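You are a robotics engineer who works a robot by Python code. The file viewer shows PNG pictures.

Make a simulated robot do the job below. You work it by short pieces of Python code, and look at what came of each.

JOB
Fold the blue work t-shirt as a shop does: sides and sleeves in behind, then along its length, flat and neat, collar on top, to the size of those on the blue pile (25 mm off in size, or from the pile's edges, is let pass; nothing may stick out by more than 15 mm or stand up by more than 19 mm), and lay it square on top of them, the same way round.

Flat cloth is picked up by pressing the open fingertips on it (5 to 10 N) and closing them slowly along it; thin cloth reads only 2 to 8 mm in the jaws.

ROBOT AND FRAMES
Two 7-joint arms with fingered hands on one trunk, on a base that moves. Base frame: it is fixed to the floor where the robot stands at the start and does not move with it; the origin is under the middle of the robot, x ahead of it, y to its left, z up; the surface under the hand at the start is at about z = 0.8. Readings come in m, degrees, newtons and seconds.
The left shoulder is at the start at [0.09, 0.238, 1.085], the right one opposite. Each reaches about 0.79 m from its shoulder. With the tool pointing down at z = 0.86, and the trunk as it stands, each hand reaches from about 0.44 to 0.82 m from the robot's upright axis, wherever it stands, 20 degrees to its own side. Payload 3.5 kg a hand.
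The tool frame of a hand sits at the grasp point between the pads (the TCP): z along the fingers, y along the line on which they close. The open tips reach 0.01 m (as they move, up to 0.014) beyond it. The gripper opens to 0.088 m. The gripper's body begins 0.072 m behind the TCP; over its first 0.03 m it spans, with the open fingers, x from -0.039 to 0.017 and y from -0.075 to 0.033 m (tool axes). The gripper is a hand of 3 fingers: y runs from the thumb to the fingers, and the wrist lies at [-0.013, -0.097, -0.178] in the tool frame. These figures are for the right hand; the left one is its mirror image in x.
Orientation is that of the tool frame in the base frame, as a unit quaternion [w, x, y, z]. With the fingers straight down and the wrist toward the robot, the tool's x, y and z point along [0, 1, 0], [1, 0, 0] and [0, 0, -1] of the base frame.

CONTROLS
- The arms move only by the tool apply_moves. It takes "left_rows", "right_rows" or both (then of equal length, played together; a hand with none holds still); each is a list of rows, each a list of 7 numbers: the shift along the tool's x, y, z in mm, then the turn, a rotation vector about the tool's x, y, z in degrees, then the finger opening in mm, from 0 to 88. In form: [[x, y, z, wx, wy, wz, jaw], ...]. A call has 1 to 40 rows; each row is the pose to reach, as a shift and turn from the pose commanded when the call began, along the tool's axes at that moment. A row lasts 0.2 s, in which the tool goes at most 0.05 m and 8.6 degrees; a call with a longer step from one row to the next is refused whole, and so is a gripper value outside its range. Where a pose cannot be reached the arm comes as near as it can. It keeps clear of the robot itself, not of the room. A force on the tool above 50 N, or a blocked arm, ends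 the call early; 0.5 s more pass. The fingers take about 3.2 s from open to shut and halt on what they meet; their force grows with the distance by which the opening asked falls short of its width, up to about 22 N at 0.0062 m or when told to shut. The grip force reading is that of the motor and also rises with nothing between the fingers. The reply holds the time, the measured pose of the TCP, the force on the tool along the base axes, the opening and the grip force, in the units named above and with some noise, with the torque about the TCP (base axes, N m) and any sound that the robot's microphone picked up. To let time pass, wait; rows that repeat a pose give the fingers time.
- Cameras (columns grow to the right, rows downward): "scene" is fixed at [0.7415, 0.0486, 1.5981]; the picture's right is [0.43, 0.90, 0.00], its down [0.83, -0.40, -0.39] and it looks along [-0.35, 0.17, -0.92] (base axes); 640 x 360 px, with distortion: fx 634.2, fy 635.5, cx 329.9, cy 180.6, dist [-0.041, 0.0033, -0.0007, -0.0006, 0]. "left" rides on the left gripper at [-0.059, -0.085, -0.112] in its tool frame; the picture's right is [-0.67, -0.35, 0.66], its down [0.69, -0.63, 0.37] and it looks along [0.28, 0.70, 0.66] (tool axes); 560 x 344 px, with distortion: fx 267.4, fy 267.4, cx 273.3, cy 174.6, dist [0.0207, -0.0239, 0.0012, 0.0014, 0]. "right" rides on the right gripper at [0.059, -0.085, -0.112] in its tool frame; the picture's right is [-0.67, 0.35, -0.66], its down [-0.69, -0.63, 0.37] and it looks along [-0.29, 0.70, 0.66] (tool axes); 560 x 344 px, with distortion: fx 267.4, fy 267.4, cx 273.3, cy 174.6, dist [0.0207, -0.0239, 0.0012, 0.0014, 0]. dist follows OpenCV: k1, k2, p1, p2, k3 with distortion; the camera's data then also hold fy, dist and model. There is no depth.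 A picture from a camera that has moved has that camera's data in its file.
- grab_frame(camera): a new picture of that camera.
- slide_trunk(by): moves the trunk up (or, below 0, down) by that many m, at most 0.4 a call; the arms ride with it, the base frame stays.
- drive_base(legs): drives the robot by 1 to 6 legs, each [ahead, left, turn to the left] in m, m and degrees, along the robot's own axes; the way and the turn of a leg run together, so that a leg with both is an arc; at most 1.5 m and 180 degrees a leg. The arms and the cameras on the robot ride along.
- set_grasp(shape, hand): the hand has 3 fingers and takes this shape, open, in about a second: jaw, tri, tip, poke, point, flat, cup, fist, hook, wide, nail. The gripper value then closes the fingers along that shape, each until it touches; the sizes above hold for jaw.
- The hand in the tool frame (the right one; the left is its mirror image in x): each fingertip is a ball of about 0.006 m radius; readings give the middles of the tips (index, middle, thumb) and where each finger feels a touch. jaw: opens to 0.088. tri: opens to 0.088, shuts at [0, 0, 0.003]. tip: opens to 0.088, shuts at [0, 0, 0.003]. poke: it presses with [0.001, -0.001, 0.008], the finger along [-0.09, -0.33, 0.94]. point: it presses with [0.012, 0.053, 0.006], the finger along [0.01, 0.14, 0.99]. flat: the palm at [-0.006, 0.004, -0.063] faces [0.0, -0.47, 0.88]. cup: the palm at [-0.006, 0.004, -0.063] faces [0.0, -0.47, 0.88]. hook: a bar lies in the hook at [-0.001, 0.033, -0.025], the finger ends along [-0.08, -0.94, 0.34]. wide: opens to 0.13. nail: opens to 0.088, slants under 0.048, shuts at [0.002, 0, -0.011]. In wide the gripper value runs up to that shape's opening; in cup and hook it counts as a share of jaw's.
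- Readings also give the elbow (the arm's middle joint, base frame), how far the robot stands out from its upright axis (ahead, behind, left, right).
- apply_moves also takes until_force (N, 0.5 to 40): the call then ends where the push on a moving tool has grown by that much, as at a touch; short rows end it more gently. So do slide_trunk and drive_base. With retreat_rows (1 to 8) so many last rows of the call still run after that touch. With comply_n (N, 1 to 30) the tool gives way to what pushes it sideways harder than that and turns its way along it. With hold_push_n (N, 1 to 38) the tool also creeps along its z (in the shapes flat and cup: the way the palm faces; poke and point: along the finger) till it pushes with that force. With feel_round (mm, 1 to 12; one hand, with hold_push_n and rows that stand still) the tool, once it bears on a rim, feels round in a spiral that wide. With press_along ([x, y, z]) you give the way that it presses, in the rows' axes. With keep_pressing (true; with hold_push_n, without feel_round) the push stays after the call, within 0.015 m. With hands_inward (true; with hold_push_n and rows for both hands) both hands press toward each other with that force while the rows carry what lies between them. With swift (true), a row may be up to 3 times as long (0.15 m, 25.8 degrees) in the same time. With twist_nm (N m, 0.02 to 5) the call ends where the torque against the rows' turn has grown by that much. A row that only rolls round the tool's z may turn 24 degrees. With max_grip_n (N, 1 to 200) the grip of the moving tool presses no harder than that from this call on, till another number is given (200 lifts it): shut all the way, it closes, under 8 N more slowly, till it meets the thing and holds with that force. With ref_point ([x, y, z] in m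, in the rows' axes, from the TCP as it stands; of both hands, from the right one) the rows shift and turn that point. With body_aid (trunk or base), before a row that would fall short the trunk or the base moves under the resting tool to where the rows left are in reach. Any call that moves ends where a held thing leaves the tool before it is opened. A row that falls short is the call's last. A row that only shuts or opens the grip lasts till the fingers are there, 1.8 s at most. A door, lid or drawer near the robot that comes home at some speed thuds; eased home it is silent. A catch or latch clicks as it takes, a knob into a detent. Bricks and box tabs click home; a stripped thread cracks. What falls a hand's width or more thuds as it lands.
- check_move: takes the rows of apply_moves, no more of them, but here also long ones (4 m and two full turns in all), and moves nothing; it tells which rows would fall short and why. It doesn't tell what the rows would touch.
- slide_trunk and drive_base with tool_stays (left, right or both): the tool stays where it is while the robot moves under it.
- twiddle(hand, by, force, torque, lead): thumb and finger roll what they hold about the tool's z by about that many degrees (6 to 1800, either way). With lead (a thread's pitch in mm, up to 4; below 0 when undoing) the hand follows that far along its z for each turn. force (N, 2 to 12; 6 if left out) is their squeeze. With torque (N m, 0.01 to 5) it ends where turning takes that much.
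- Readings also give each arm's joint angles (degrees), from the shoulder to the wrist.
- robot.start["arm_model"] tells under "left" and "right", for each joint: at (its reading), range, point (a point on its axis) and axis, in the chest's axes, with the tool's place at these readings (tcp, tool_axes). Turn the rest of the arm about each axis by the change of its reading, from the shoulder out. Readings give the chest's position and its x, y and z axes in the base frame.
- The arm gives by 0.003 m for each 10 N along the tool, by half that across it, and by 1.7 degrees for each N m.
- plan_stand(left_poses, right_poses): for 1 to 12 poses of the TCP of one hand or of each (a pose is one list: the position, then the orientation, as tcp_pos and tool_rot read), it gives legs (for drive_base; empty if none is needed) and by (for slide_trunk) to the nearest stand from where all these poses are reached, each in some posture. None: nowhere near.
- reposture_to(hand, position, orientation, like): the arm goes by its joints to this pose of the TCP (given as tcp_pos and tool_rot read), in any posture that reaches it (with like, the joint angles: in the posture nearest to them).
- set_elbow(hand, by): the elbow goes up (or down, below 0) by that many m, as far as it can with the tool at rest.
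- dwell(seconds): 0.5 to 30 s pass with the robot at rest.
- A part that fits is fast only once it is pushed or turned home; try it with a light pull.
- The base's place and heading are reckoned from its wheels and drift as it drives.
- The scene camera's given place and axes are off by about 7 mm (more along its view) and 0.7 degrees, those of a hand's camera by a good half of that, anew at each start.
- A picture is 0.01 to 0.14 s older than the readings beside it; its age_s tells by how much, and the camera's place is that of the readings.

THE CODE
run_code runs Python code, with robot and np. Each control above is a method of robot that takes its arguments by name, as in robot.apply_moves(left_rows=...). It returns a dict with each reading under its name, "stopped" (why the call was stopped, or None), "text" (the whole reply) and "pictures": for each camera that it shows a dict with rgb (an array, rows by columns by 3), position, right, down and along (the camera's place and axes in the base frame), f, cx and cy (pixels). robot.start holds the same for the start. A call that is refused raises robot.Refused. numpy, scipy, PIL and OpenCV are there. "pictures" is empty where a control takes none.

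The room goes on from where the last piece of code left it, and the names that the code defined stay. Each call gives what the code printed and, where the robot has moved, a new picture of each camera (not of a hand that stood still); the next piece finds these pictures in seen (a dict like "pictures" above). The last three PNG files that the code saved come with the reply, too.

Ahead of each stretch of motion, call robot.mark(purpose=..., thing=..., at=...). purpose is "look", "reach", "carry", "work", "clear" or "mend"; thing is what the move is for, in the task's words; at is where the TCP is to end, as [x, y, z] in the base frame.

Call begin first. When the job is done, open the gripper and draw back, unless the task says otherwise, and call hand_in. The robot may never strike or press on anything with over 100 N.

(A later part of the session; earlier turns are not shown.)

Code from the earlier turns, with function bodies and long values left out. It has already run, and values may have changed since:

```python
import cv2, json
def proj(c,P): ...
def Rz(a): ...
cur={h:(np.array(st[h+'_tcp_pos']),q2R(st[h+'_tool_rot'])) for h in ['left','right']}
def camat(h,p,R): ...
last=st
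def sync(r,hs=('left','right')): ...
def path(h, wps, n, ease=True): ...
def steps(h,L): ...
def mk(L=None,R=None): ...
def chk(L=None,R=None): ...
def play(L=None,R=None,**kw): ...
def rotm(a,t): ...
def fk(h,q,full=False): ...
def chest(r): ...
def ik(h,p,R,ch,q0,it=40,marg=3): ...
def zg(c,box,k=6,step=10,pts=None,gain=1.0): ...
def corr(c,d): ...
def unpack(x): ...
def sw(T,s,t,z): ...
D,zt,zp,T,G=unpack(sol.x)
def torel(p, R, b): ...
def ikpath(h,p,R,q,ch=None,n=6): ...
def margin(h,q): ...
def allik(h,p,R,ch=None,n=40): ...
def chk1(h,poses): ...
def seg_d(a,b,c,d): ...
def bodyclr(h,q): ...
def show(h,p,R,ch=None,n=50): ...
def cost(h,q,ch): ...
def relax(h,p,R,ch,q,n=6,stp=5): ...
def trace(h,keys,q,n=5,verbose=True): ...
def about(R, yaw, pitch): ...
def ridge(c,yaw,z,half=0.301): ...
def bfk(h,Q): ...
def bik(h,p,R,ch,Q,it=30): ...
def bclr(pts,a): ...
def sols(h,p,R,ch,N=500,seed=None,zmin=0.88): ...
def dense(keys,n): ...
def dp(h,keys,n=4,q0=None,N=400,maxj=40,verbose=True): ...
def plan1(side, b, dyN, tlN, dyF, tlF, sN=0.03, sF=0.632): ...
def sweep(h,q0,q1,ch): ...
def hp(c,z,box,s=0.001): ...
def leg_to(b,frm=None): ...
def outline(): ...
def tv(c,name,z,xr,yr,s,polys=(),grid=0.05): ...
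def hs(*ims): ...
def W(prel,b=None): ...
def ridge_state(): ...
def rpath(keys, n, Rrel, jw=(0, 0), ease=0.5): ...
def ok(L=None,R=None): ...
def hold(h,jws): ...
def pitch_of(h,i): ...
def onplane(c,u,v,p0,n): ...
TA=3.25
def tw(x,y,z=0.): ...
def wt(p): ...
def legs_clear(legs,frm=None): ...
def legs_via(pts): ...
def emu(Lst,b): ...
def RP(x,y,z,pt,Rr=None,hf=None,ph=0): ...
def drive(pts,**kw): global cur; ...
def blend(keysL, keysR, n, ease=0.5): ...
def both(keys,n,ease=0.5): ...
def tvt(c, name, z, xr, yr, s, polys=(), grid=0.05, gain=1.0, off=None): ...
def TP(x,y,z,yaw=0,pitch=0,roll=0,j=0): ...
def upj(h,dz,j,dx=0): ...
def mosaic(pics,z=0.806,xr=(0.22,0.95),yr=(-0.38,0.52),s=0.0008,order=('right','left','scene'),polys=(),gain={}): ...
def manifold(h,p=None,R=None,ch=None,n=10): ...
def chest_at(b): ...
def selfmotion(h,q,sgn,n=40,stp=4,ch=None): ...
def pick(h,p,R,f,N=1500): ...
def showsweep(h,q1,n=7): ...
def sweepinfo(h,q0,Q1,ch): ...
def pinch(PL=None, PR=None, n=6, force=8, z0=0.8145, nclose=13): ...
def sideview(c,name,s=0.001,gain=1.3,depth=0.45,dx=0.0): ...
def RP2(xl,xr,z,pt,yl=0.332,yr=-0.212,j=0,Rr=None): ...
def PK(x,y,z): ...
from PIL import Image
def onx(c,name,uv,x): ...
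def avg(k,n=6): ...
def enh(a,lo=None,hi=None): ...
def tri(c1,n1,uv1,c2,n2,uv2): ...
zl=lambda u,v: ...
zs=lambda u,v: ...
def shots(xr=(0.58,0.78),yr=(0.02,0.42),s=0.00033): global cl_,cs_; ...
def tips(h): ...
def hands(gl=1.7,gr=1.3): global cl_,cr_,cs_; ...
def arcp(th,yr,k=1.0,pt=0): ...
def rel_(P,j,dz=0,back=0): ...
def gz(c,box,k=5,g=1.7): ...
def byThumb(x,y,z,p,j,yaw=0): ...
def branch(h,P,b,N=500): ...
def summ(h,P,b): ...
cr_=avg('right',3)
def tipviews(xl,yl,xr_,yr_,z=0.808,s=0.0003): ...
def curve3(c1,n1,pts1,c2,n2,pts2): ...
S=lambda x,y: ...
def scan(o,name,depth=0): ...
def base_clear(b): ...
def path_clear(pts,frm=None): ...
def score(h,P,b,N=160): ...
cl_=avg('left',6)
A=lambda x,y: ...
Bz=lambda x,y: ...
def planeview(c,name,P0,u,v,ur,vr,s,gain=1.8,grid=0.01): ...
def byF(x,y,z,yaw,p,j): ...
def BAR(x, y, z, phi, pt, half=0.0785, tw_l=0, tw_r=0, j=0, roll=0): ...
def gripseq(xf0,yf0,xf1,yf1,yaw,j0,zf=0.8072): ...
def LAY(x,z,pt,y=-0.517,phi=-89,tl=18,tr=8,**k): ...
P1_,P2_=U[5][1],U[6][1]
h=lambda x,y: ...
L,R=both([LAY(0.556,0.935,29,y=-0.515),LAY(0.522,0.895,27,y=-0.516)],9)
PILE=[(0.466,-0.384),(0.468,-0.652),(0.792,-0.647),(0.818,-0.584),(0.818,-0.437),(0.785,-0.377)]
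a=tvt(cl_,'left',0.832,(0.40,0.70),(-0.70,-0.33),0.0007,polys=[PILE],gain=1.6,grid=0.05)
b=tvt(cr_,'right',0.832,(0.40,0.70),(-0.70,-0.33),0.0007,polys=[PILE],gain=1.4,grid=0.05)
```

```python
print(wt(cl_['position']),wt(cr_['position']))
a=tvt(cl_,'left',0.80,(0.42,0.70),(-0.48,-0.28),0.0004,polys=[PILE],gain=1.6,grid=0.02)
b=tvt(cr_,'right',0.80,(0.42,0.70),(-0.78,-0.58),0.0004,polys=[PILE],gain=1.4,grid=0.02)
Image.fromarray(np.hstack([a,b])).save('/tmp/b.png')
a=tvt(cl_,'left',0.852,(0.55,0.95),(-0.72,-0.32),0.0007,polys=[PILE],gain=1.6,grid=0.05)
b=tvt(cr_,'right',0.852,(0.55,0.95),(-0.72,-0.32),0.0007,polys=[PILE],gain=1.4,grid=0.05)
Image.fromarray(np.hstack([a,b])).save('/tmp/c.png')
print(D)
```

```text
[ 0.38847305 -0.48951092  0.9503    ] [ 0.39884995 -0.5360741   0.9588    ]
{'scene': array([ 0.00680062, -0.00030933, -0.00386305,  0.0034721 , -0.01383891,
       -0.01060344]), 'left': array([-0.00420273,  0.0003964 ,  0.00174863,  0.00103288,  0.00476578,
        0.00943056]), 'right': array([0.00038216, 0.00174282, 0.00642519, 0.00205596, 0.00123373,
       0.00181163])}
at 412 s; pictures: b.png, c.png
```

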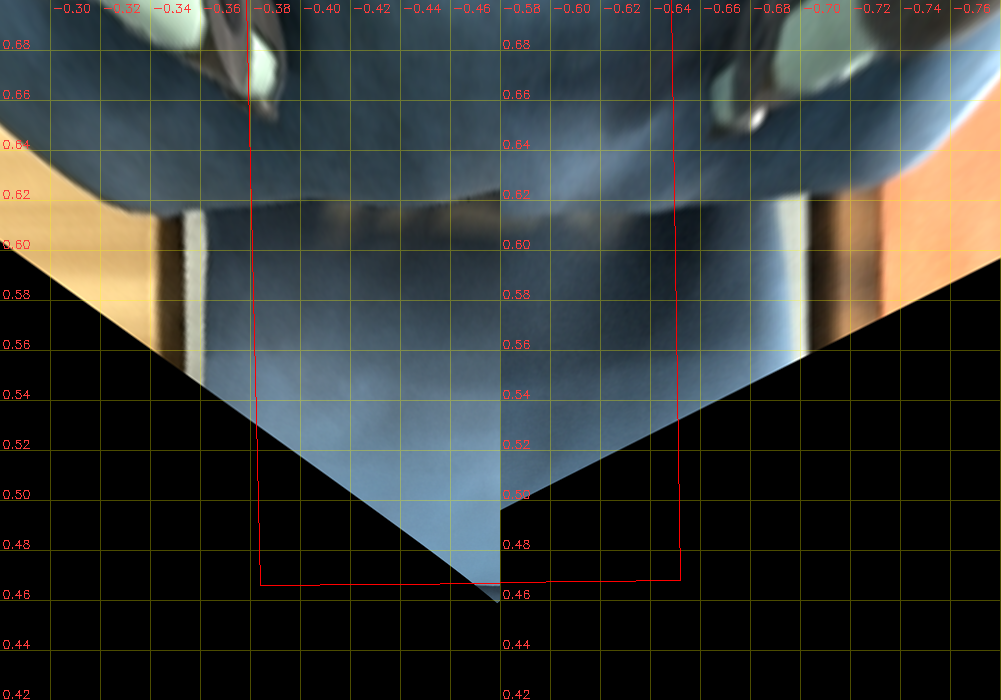

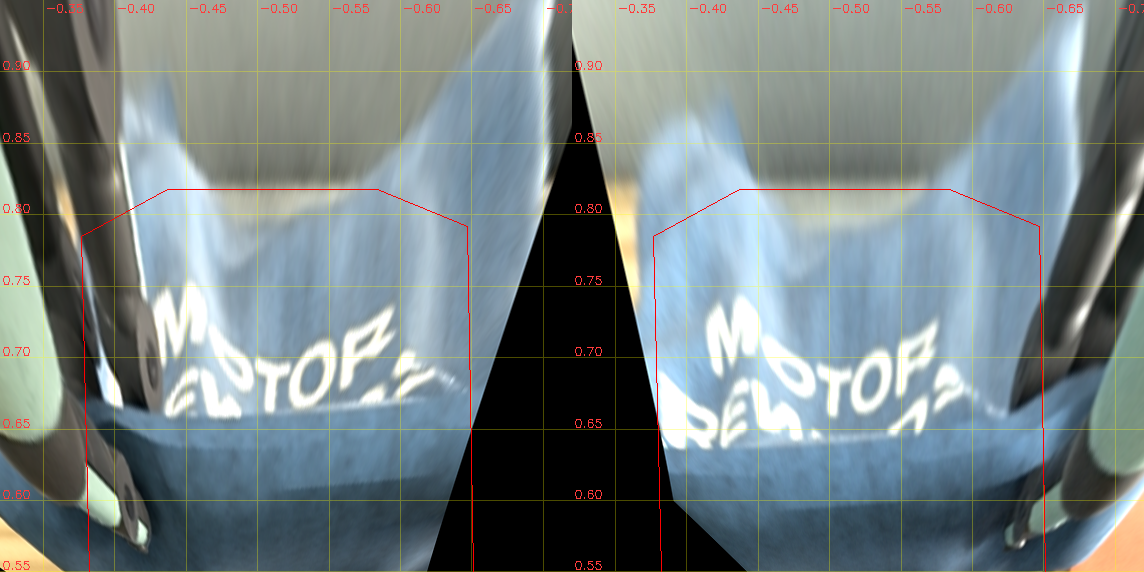

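```python
a=gz(cl_,(250,0,450,200),5,1.7); b=gz(cr_,(100,0,300,200),5,1.4)
Image.fromarray(np.hstack([a,b])).save('/tmp/b.png')
print(tri(cl_,'left',(358,22),cr_,'right',(284,147)),tri(cl_,'left',(279,142),cr_,'right',(181,55)))
```

```text
(array([ 0.7767, -0.6341,  0.8845]), np.float64(0.0023)) (array([ 0.8268, -0.4419,  0.8624]), np.float64(0.0078))
at 412 s; pictures: b.png
```

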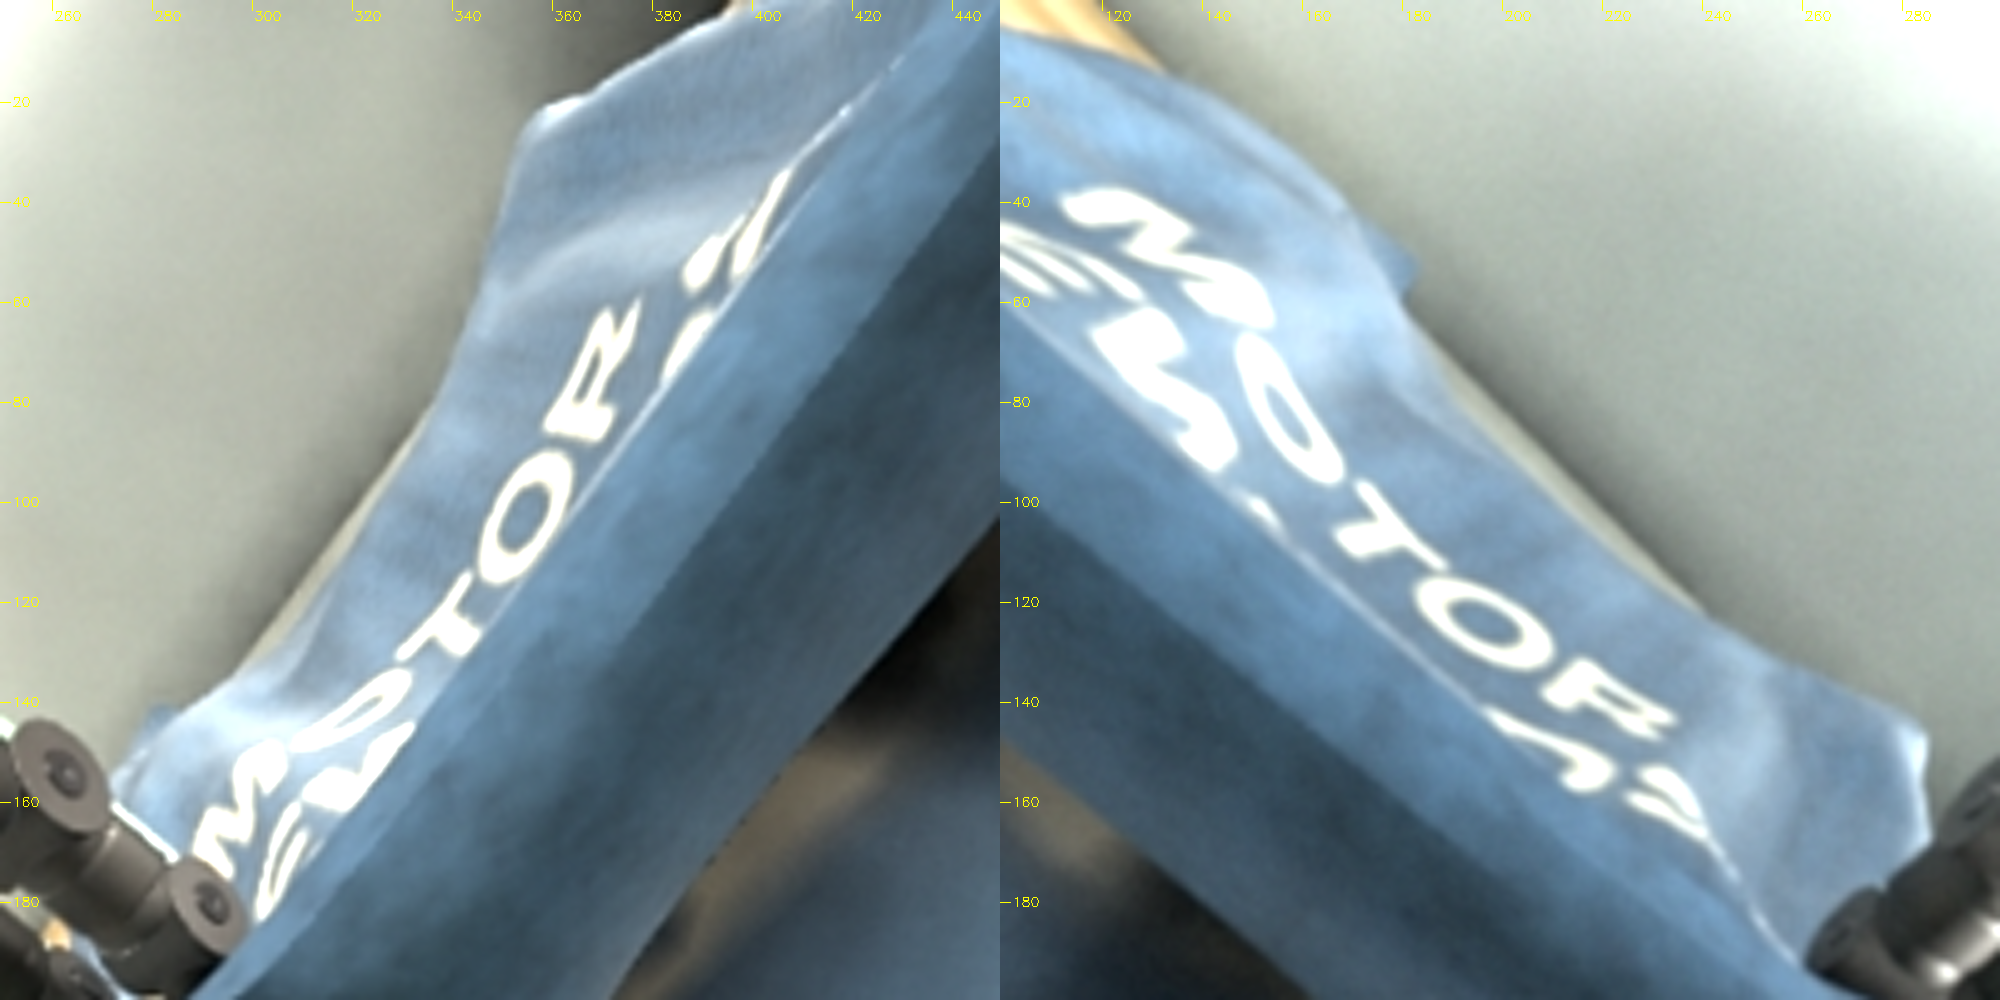

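```python
print(wt(P1_['position']),wt(P2_['position']))
ims=[tvt(P,'right',0.832,(0.40,0.86),(-0.74,-0.30),0.0008,polys=[PILE],gain=1.3,grid=0.05) for P in (P1_,P2_)]
Image.fromarray(np.hstack(ims)).save('/tmp/b.png')
a=tvt(cl_,'left',0.832,(0.42,0.62),(-0.68,-0.36),0.0005,polys=[PILE],gain=3,grid=0.02)
b=tvt(cr_,'right',0.832,(0.42,0.62),(-0.68,-0.36),0.0005,polys=[PILE],gain=2.6,grid=0.02)
Image.fromarray(np.vstack([a,b])).save('/tmp/c.png')
```

```text
[ 0.39595834 -0.2112878   1.2415    ] [ 0.37542754 -0.47054082  1.1193    ]
at 412 s; pictures: b.png, c.png
```

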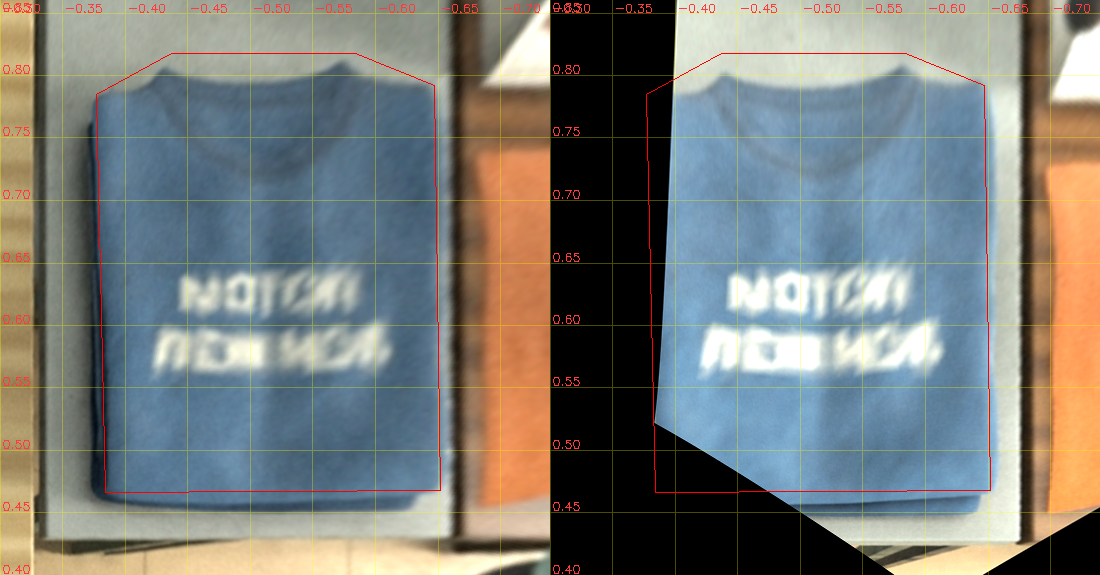

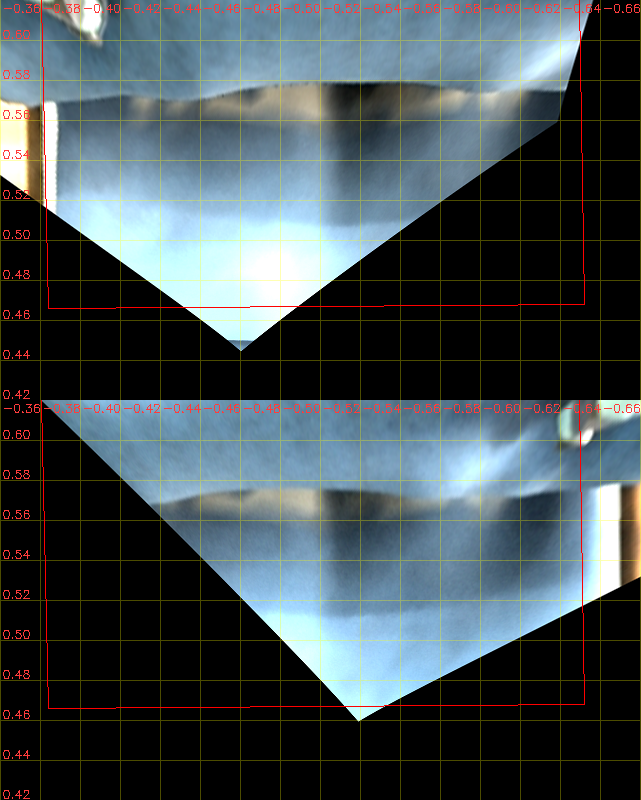

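```python
robot.mark(purpose='carry',thing='blue work t-shirt',at=[float(v) for v in tw(0.488,-0.523,0.856)])
L,R=both([LAY(0.499,0.872,35,y=-0.521,phi=-89.3),LAY(0.488,0.856,41,y=-0.523,phi=-89.5)],8); print(ok(L,R),steps('left',L))
r=play(L,R); hands()
PILE=[(0.464,-0.390),(0.453,-0.52),(0.464,-0.662),(0.790,-0.657),(0.812,-0.592),(0.808,-0.445),(0.783,-0.387)]
```

```text
OK (np.float64(0.008131914336820296), np.float64(2.148083024763019))
t 413.5 stopped None
left [0.5127, -0.417, 0.8572] F [0.6, -0.4, 5.0] w 0.0051 g 21.6 J [57.9, 44.0, -73.5, 131.1, 13.1, -112.6, 116.4] elb [0.308, -0.121, 0.9349]
right [0.5221, -0.5725, 0.8565] F [0.9, -0.6, 1.3] w 0.0034 g 22.1 J [64.6, 43.6, -80.8, 130.3, 22.1, -124.8, 140.0] elb [0.377, -0.879, 0.957]
  | left joints allow a turn about the tool's z of: [120.0, -50.0]
  | right joints allow a turn about the tool's z of: [80.0, -210.0]
  | robot x, y, heading: [0.0278, -0.5289, 3.6]
  | chest position: [0.0636, -0.5227, 1.0897]
  | stops so far: 1
at 414 s; pictures: scene, right, left, a.png
```

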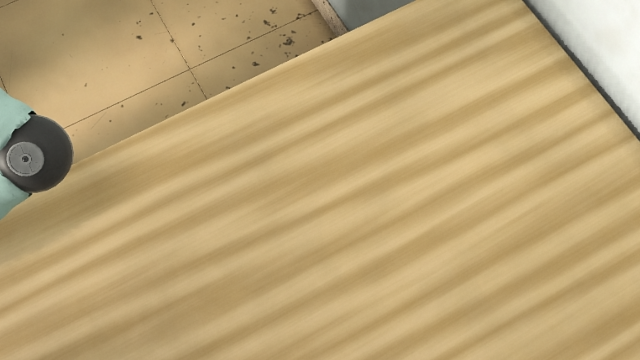

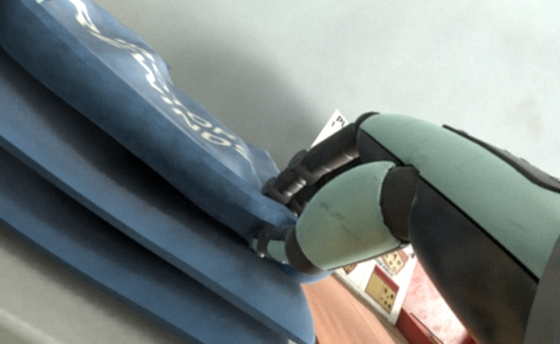

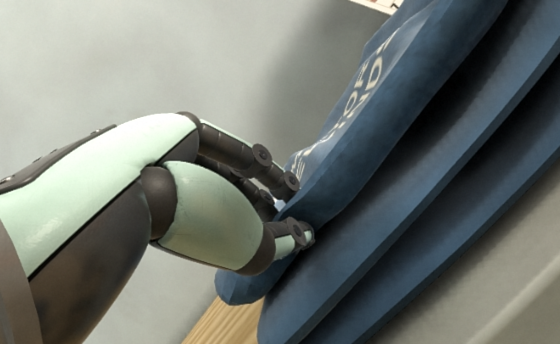

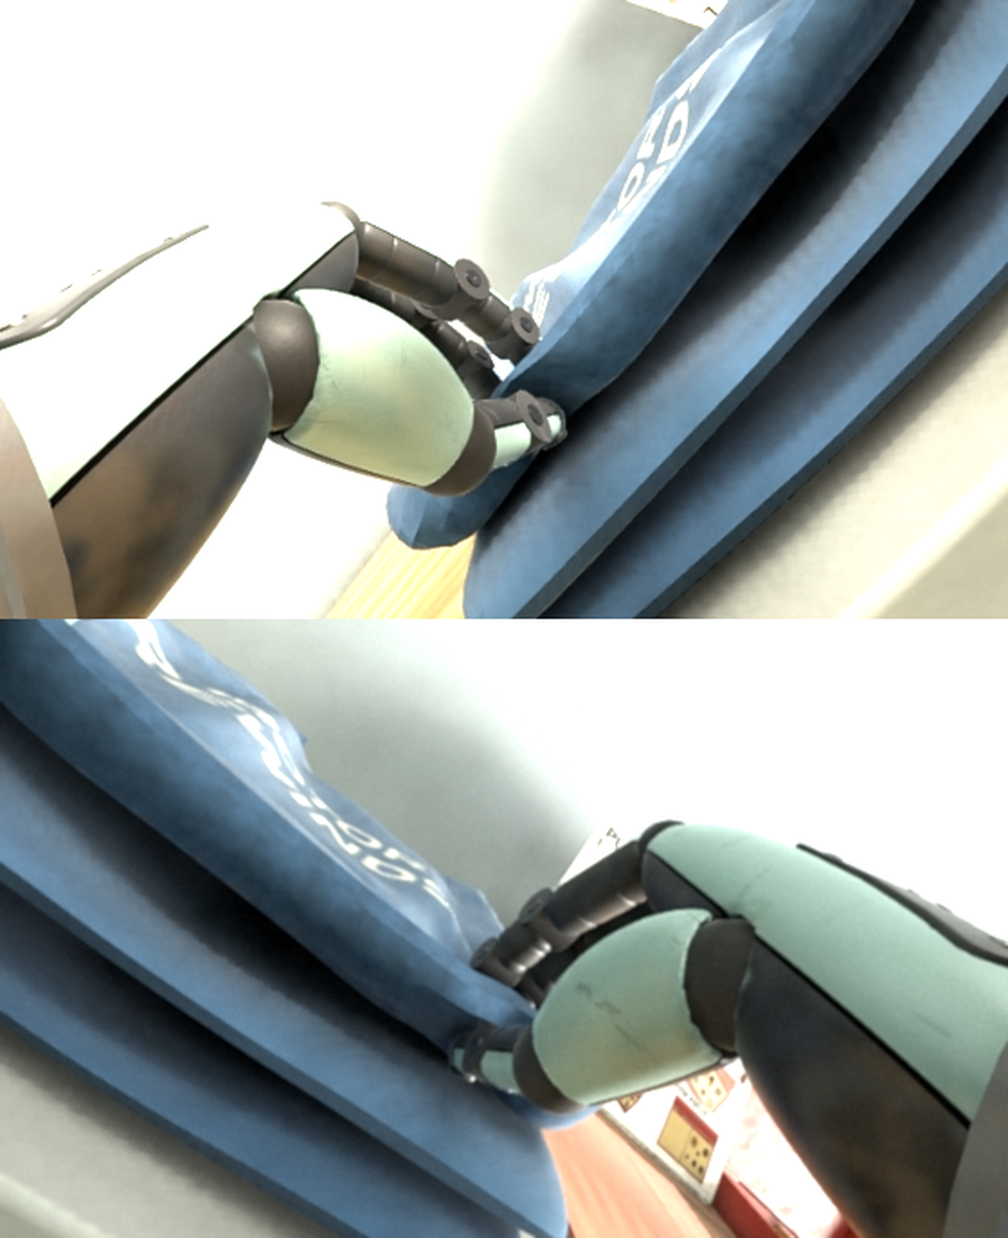

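```python
print(wt(cl_['position']),wt(cr_['position']))
def front(c,name,x,yr=(-0.70,-0.35),zr=(0.79,0.92),s=0.0003,g=1.8):
    cc=corr(c,D[name]); ys=np.arange(yr[1],yr[0],-s); zs=np.arange(zr[1],zr[0],-s)
    Y,Z=np.meshgrid(ys,zs); P=np.c_[np.full(Y.size,x),Y.ravel(),Z.ravel()]@Rz(TA).T
    uv=proj(cc,P); uv=np.asarray(uv).reshape(len(zs),len(ys),2).astype(np.float32)
    im=cv2.remap(np.clip(c['rgb']*g,0,255).astype(np.uint8),uv[...,0],uv[...,1],cv2.INTER_CUBIC)
    for y in np.arange(np.ceil(yr[0]/0.02)*0.02,yr[1],0.02):
        u=int((yr[1]-y)/s); cv2.line(im,(u,0),(u,8),(255,0,0),1); cv2.putText(im,'%.2f'%y,(u-18,20),0,0.4,(255,0,0),1)
    for z in np.arange(np.ceil(zr[0]/0.01)*0.01,zr[1],0.01):
        v=int((zr[1]-z)/s)
        for u in range(0,im.shape[1],30): cv2.line(im,(u,v),(u+5,v),(255,255,0),1)
        cv2.putText(im,'%.2f'%z,(2,v-2),0,0.4,(255,0,0),1)
    return im
Image.fromarray(np.vstack([front(cl_,'left',0.457),front(cr_,'right',0.457,g=1.5)])).save('/tmp/b.png')
```

```text
[ 0.34528835 -0.4950716   0.8786    ] [ 0.35261337 -0.54246309  0.8879    ]
at 414 s; pictures: b.png
```

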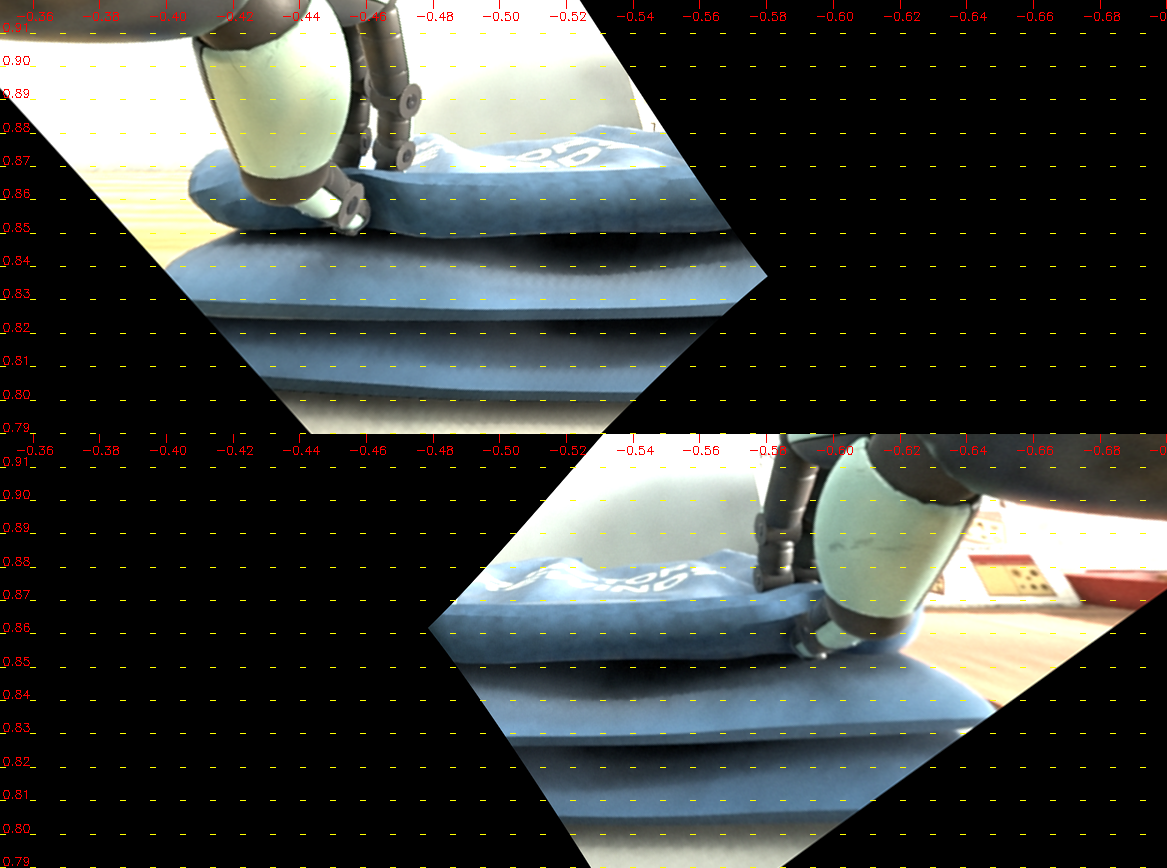

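```python
def rel(h,j,dx,dz):
    p,Rm=cur0[h]
    th0=p+Rm@np.array([0,-0.0065,0.003])
    th=th0+Rz(TA)@np.array([dx,0,dz])
    return (th-Rm@np.array([0,-(j/2000+0.0065),0.003]),Rm,j)
cur0=dict(cur)
seq=[(6,-0.001,0.001),(11,-0.002,0.001),(17,-0.002,0.001),(22,-0.002,0.001),(28,-0.002,0.001),(33,-0.002,0.001),(39,-0.003,0.001),(44,-0.005,0.001),(48,-0.011,0.0),(50,-0.02,-0.001),(50,-0.031,-0.002),(50,-0.043,-0.003),(50,-0.054,-0.003),(50,-0.062,0.0)]
L=[rel('left',*s) for s in seq]; R=[rel('right',*s) for s in seq]
print(ok(L,R)); print(wt(L[-1][0]),wt(R[-1][0]))
print(robot.check_move(**mk(L,R))['text'][:1500])
print([ (j['range']) for j in robot.start['arm_model']['right']['joints']] if 'joints' in robot.start['arm_model']['right'] else robot.start['arm_model']['right'])
```

```text
OK
[ 0.44400158 -0.44928644  0.87210478] [ 0.44554443 -0.60148585  0.87238958]
every row is in reach
left fingertips at the last pose, as now bent (base frame): [[0.477, -0.434, 0.873], [0.478, -0.417, 0.877], [0.466, -0.425, 0.865]]
right fingertips at the last pose, as now bent (base frame): [[0.487, -0.571, 0.875], [0.491, -0.585, 0.876], [0.476, -0.581, 0.866]]
{'at': [129.61, 53.05, -75.58, 126.51, -128.07, 110.09, -113.02], 'range': [[-66.0, 170.0], [-23.0, 147.0], [-147.0, 147.0], [2.0, 144.0], [-164.0, 164.0], [-164.0, 164.0], [-172.0, 172.0]], 'point': [[0.0364, -0.1742, 0.0005], [0.0517, -0.232, 0.0316], [0.1079, -0.2688, 0.092], [0.2471, -0.3284, 0.2415], [0.2528, -0.2328, 0.2477], [0.2242, -0.043, 0.2171], [0.266, -0.0428, 0.1814]], 'axis': [[-0.0007, -0.9557, 0.2945], [0.6398, -0.2267, -0.7343], [0.6224, -0.4076, 0.6682], [-0.732, -0.0007, 0.6813], [-0.1475, 0.9765, -0.1574], [-0.1364, 0.3418, -0.9298], [0.7612, 0.0029, -0.6485]], 'slides': [False, False, False, False, False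, False, False], 'tcp': [0.3574, -0.0297, 0.0647], 'tool_axes': [[-0.0009, 1.0, 0.0035], [0.976, 0.0001, 0.2176], [0.2176, 0.0036, -0.976]]}
at 414 s; pictures: scene
```

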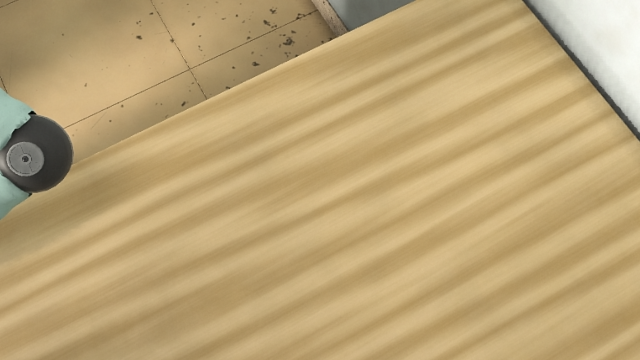

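```python
robot.mark(purpose='clear',thing='blue work t-shirt',at=[float(v) for v in L[-1][0]])
r=play(L,R); hands()
Image.fromarray(np.vstack([front(cl_,'left',0.457),front(cr_,'right',0.457,g=1.5)])).save('/tmp/b.png')
```

```text
t 416.9 stopped None
left [0.4698, -0.4236, 0.8715] F [-1.2, 0.8, 2.0] w 0.0493 g 0.1 J [53.2, 40.9, -72.5, 138.8, 14.0, -123.1, 115.4] elb [0.294, -0.129, 0.911]
right [0.4796, -0.5762, 0.8728] F [0.9, -1.5, -1.2] w 0.0493 g 0.1 J [59.1, 41.4, -77.9, 138.6, 24.8, -136.7, 140.0] elb [0.361, -0.878, 0.931]
  | left joints allow a turn about the tool's z of: [130.0, -50.0]
  | right joints allow a turn about the tool's z of: [70.0, -200.0]
  | robot x, y, heading: [0.0277, -0.5289, 3.6]
  | chest position: [0.0635, -0.523, 1.0897]
  | stops so far: 1
at 417 s; pictures: scene, right, left, a.png, b.png
```

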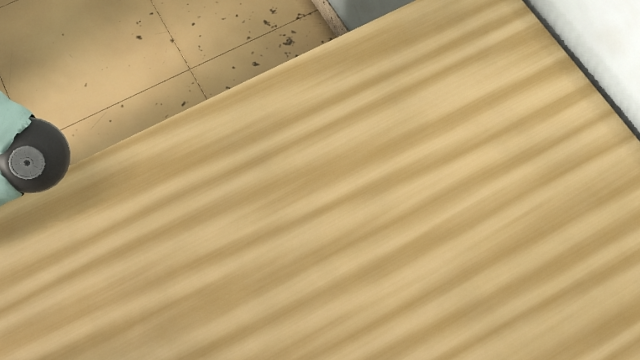

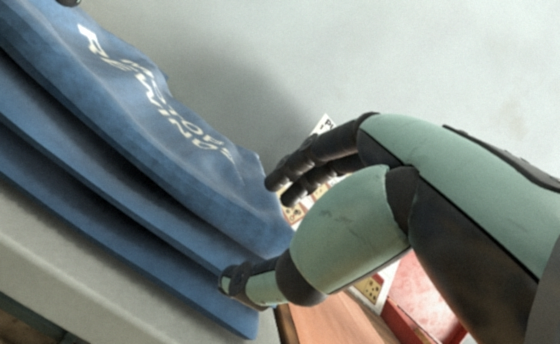

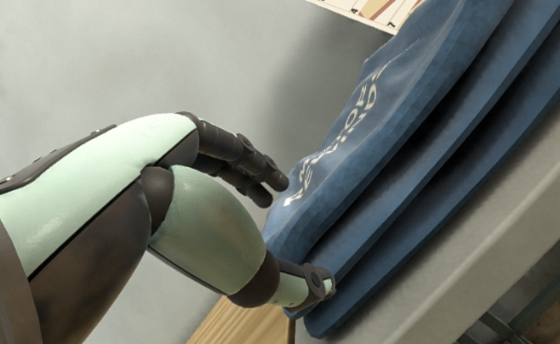

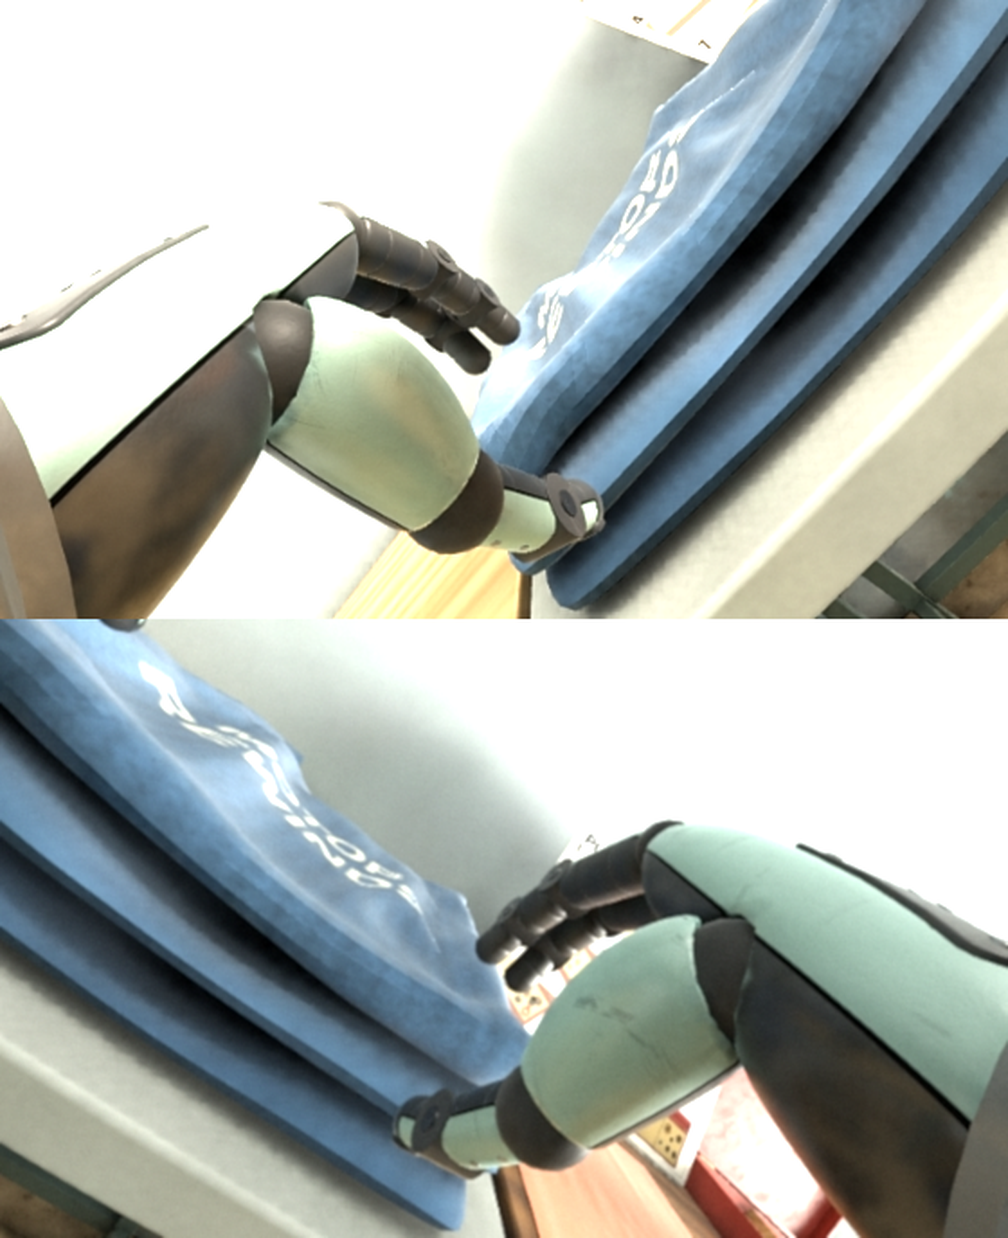

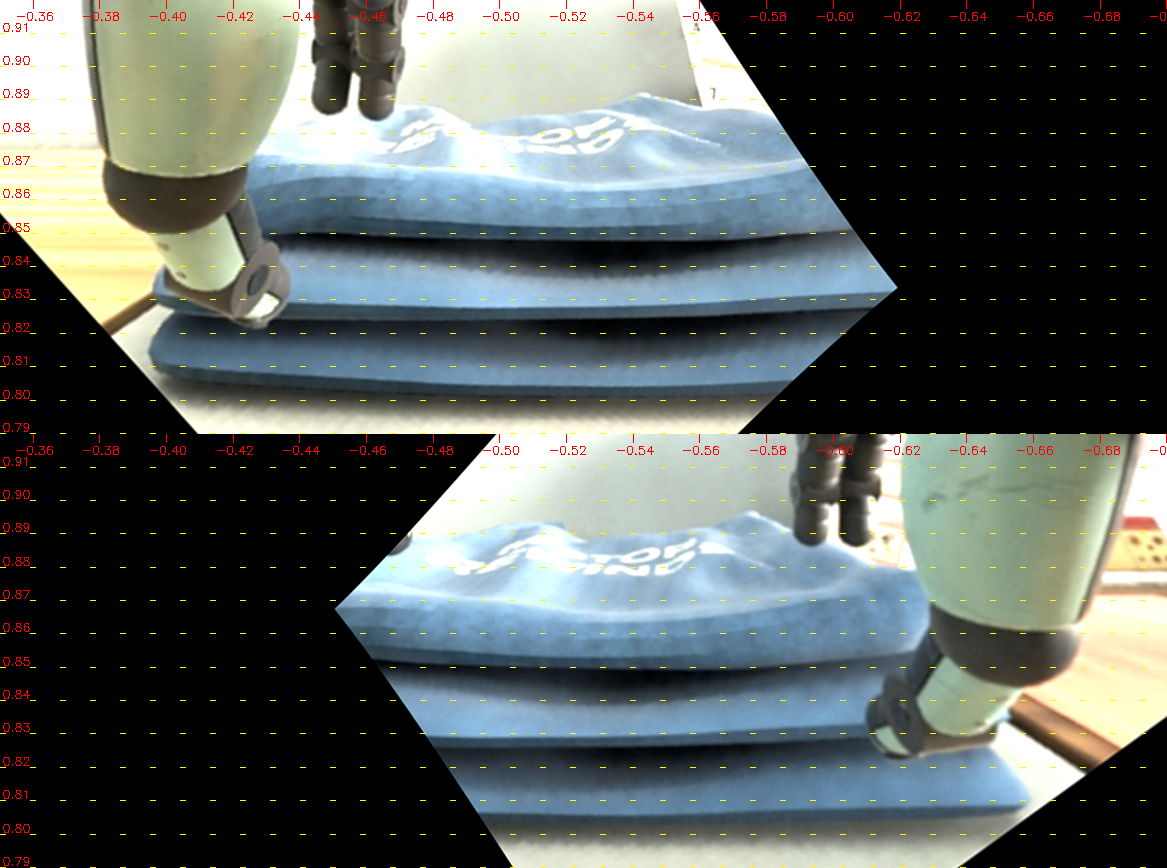

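```python
LVl,LVr=cl_,cr_
def camat(h,pose):
    c=dict(cl_ if h=='left' else cr_); p0,R0c=cur[h]; p,Rm=pose[:2]; M=Rm@R0c.T
    c['position']=p+M@(c['position']-p0)
    for k in ('right','down','along'): c[k]=M@c[k]
    return c
def simv(h,pose,z=0.865):
    c=camat(h,pose); P=np.array([tw(x,y,z) for x,y in PILE]); uv=proj(c,P)
    im=np.clip(c['rgb']*1.3,0,255).astype(np.uint8).copy(); cv2.polylines(im,[uv.round().astype(np.int32)],True,(255,0,0),2); return im
cands=[((0.50,-0.33,1.04,0,-5),(0.50,-0.72,1.04,0,-5)),((0.52,-0.33,1.04,0,-15),(0.52,-0.72,1.04,0,-15)),((0.52,-0.31,1.06,-10,-10),(0.52,-0.74,1.06,10,-10))]
rows=[]
for a,b in cands:
    A=TP(*a,0,50);B=TP(*b,0,50)
    rows.append(np.hstack([simv('left',A),simv('right',B)]))
    L=path('left',[TP(0.44,-0.43,0.93,-6,30,0,50),A],14); R=path('right',[TP(0.44,-0.62,0.93,0,30,0,50),B],14); print(ok(L,R),steps('left',L))
Image.fromarray(np.vstack(rows)).save('/tmp/b.png')
```

```text
left (row 3: joint 4 at its end (1 is at the shoulder); short by 0.005 m and 1.0 / right(row 4: the arm would meet the robot's body; short by 0.005 m and 1.0 degre (np.float64(0.019378931553639667), np.float64(4.3469171179456385))
left (row 3: joint 4 at its end (1 is at the shoulder); short by 0.005 m and 1.0 / right(row 3: joint 4 at its end (1 is at the shoulder); short by 0.007 m and 1.0 (np.float64(0.01987940706621352), np.float64(5.343054323333146))
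left (row 3: joint 4 at its end (1 is at the shoulder); short by 0.005 m and 1.0 / right(row 3: joint 4 at its end (1 is at the shoulder); short by 0.007 m and 1.0 (np.float64(0.02266814847815243), np.float64(4.7238752755384334))
at 417 s; pictures: scene, b.png
```

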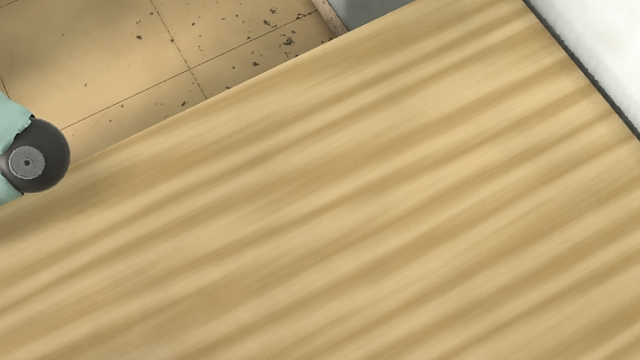

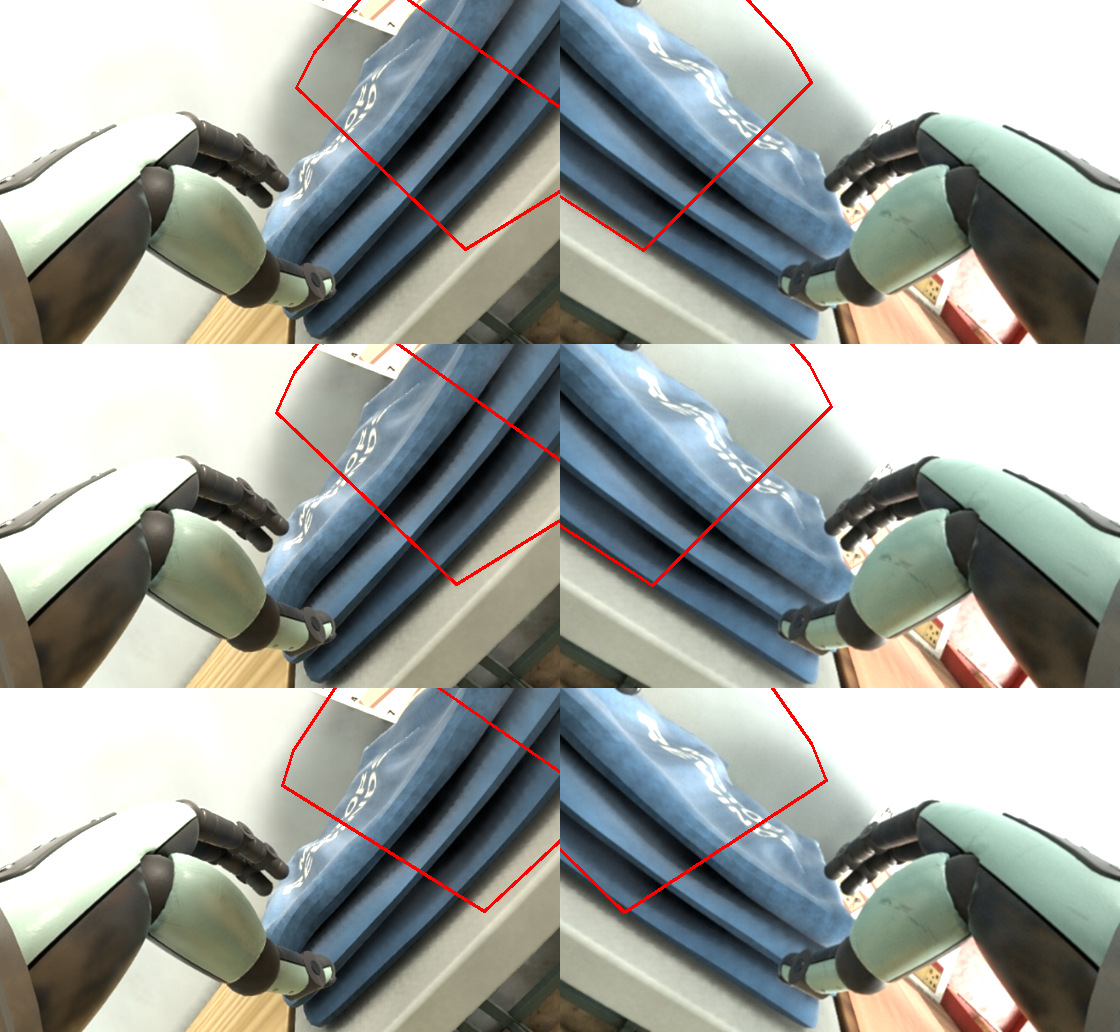

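```python
cands=[((0.54,-0.36,1.08,-15,0),(0.54,-0.69,1.08,15,0)),((0.54,-0.38,1.06,-10,0),(0.54,-0.67,1.06,10,0)),((0.54,-0.33,1.08,-25,0),(0.54,-0.72,1.08,25,0))]
rows=[]
for a,b in cands:
    A=TP(*a,0,50);B=TP(*b,0,50)
    rows.append(np.hstack([simv('left',A),simv('right',B)]))
    L=path('left',[TP(0.455,-0.435,0.92,-6,30,0,50),A],14); R=path('right',[TP(0.455,-0.615,0.92,0,30,0,50),B],14); print(ok(L,R),steps('left',L), wt(camat('left',A)['position']), wt(camat('right',B)['position']))
Image.fromarray(np.vstack(rows)).save('/tmp/b.png')
```

```text
OK (np.float64(0.022624288139607977), np.float64(4.06229887354853)) [ 0.4425016  -0.39570298  1.19086628] [ 0.44536508 -0.65640152  1.19257409]
OK (np.float64(0.020357270357487082), np.float64(3.8064555515971383)) [ 0.44598433 -0.42406467  1.17086628] [ 0.4486535  -0.6282814   1.17257409]
OK (np.float64(0.02377864016889139), np.float64(4.089524381820915)) [ 0.43778306 -0.34823015  1.19086628] [ 0.44096848 -0.70334514  1.19257409]
at 417 s; pictures: scene, b.png
```

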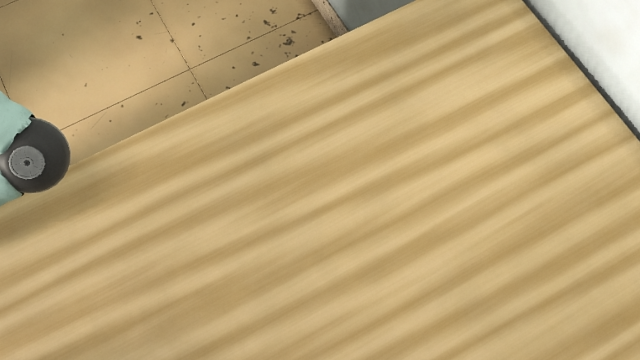

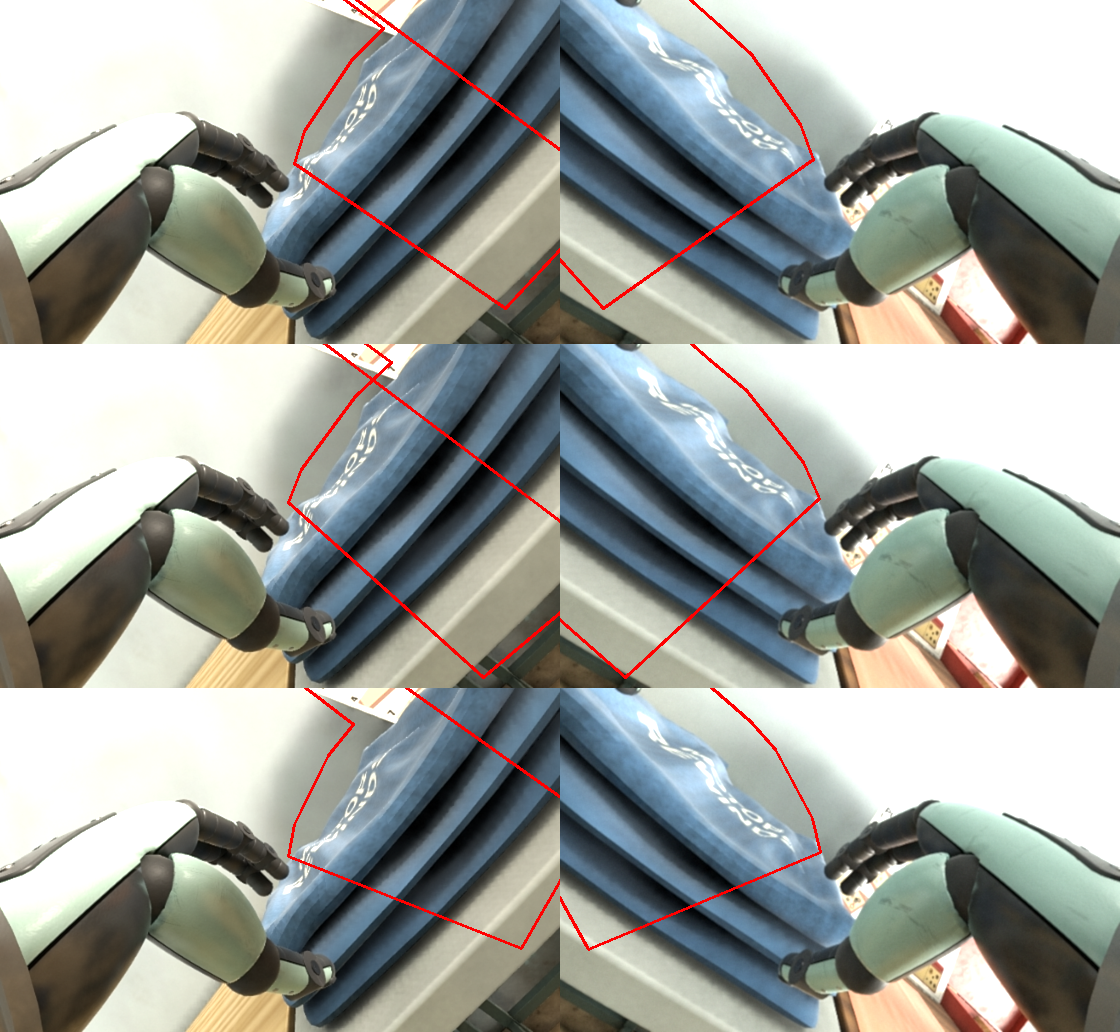

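```python
A=TP(0.535,-0.35,1.07,-17,-1,0,50);B=TP(0.535,-0.70,1.07,17,-1,0,50)
robot.mark(purpose='clear',thing='blue work t-shirt',at=[float(v) for v in A[0]])
L=path('left',[TP(0.455,-0.435,0.92,-6,30,0,50),A],12); R=path('right',[TP(0.455,-0.615,0.92,0,30,0,50),B],12); print(ok(L,R),steps('left',L))
r=play(L,R); hands(1.5,1.2)
a=tvt(cl_,'left',0.865,(0.42,0.86),(-0.72,-0.33),0.0006,polys=[PILE],gain=1.5,grid=0.05)
b=tvt(cr_,'right',0.865,(0.42,0.86),(-0.72,-0.33),0.0006,polys=[PILE],gain=1.3,grid=0.05)
Image.fromarray(np.hstack([a,b])).save('/tmp/b.png')
```

```text
OK (np.float64(0.025558955755837175), np.float64(4.514501363901986))
t 419.7 stopped None
left [0.5542, -0.3197, 1.07] F [-2.0, -0.1, 0.9] w 0.0496 g 0.1 J [80.2, 57.6, -26.9, 109.0, 112.4, -123.2, 82.5] elb [0.3361, -0.088, 1.083]
right [0.5745, -0.6699, 1.0703] F [-0.2, -1.9, -0.3] w 0.0493 g 0.1 J [81.0, 60.5, -29.0, 109.5, 112.8, -120.5, 82.1] elb [0.383, -0.93, 1.093]
  | left joints allow a turn about the tool's z of: [90.0, -100.0]
  | right joints allow a turn about the tool's z of: [110.0, -90.0]
  | robot x, y, heading: [0.0277, -0.5289, 3.6]
  | chest position: [0.0644, -0.523, 1.0902]
  | stops so far: 1
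at 420 s; pictures: scene, right, left, a.png, b.png
```

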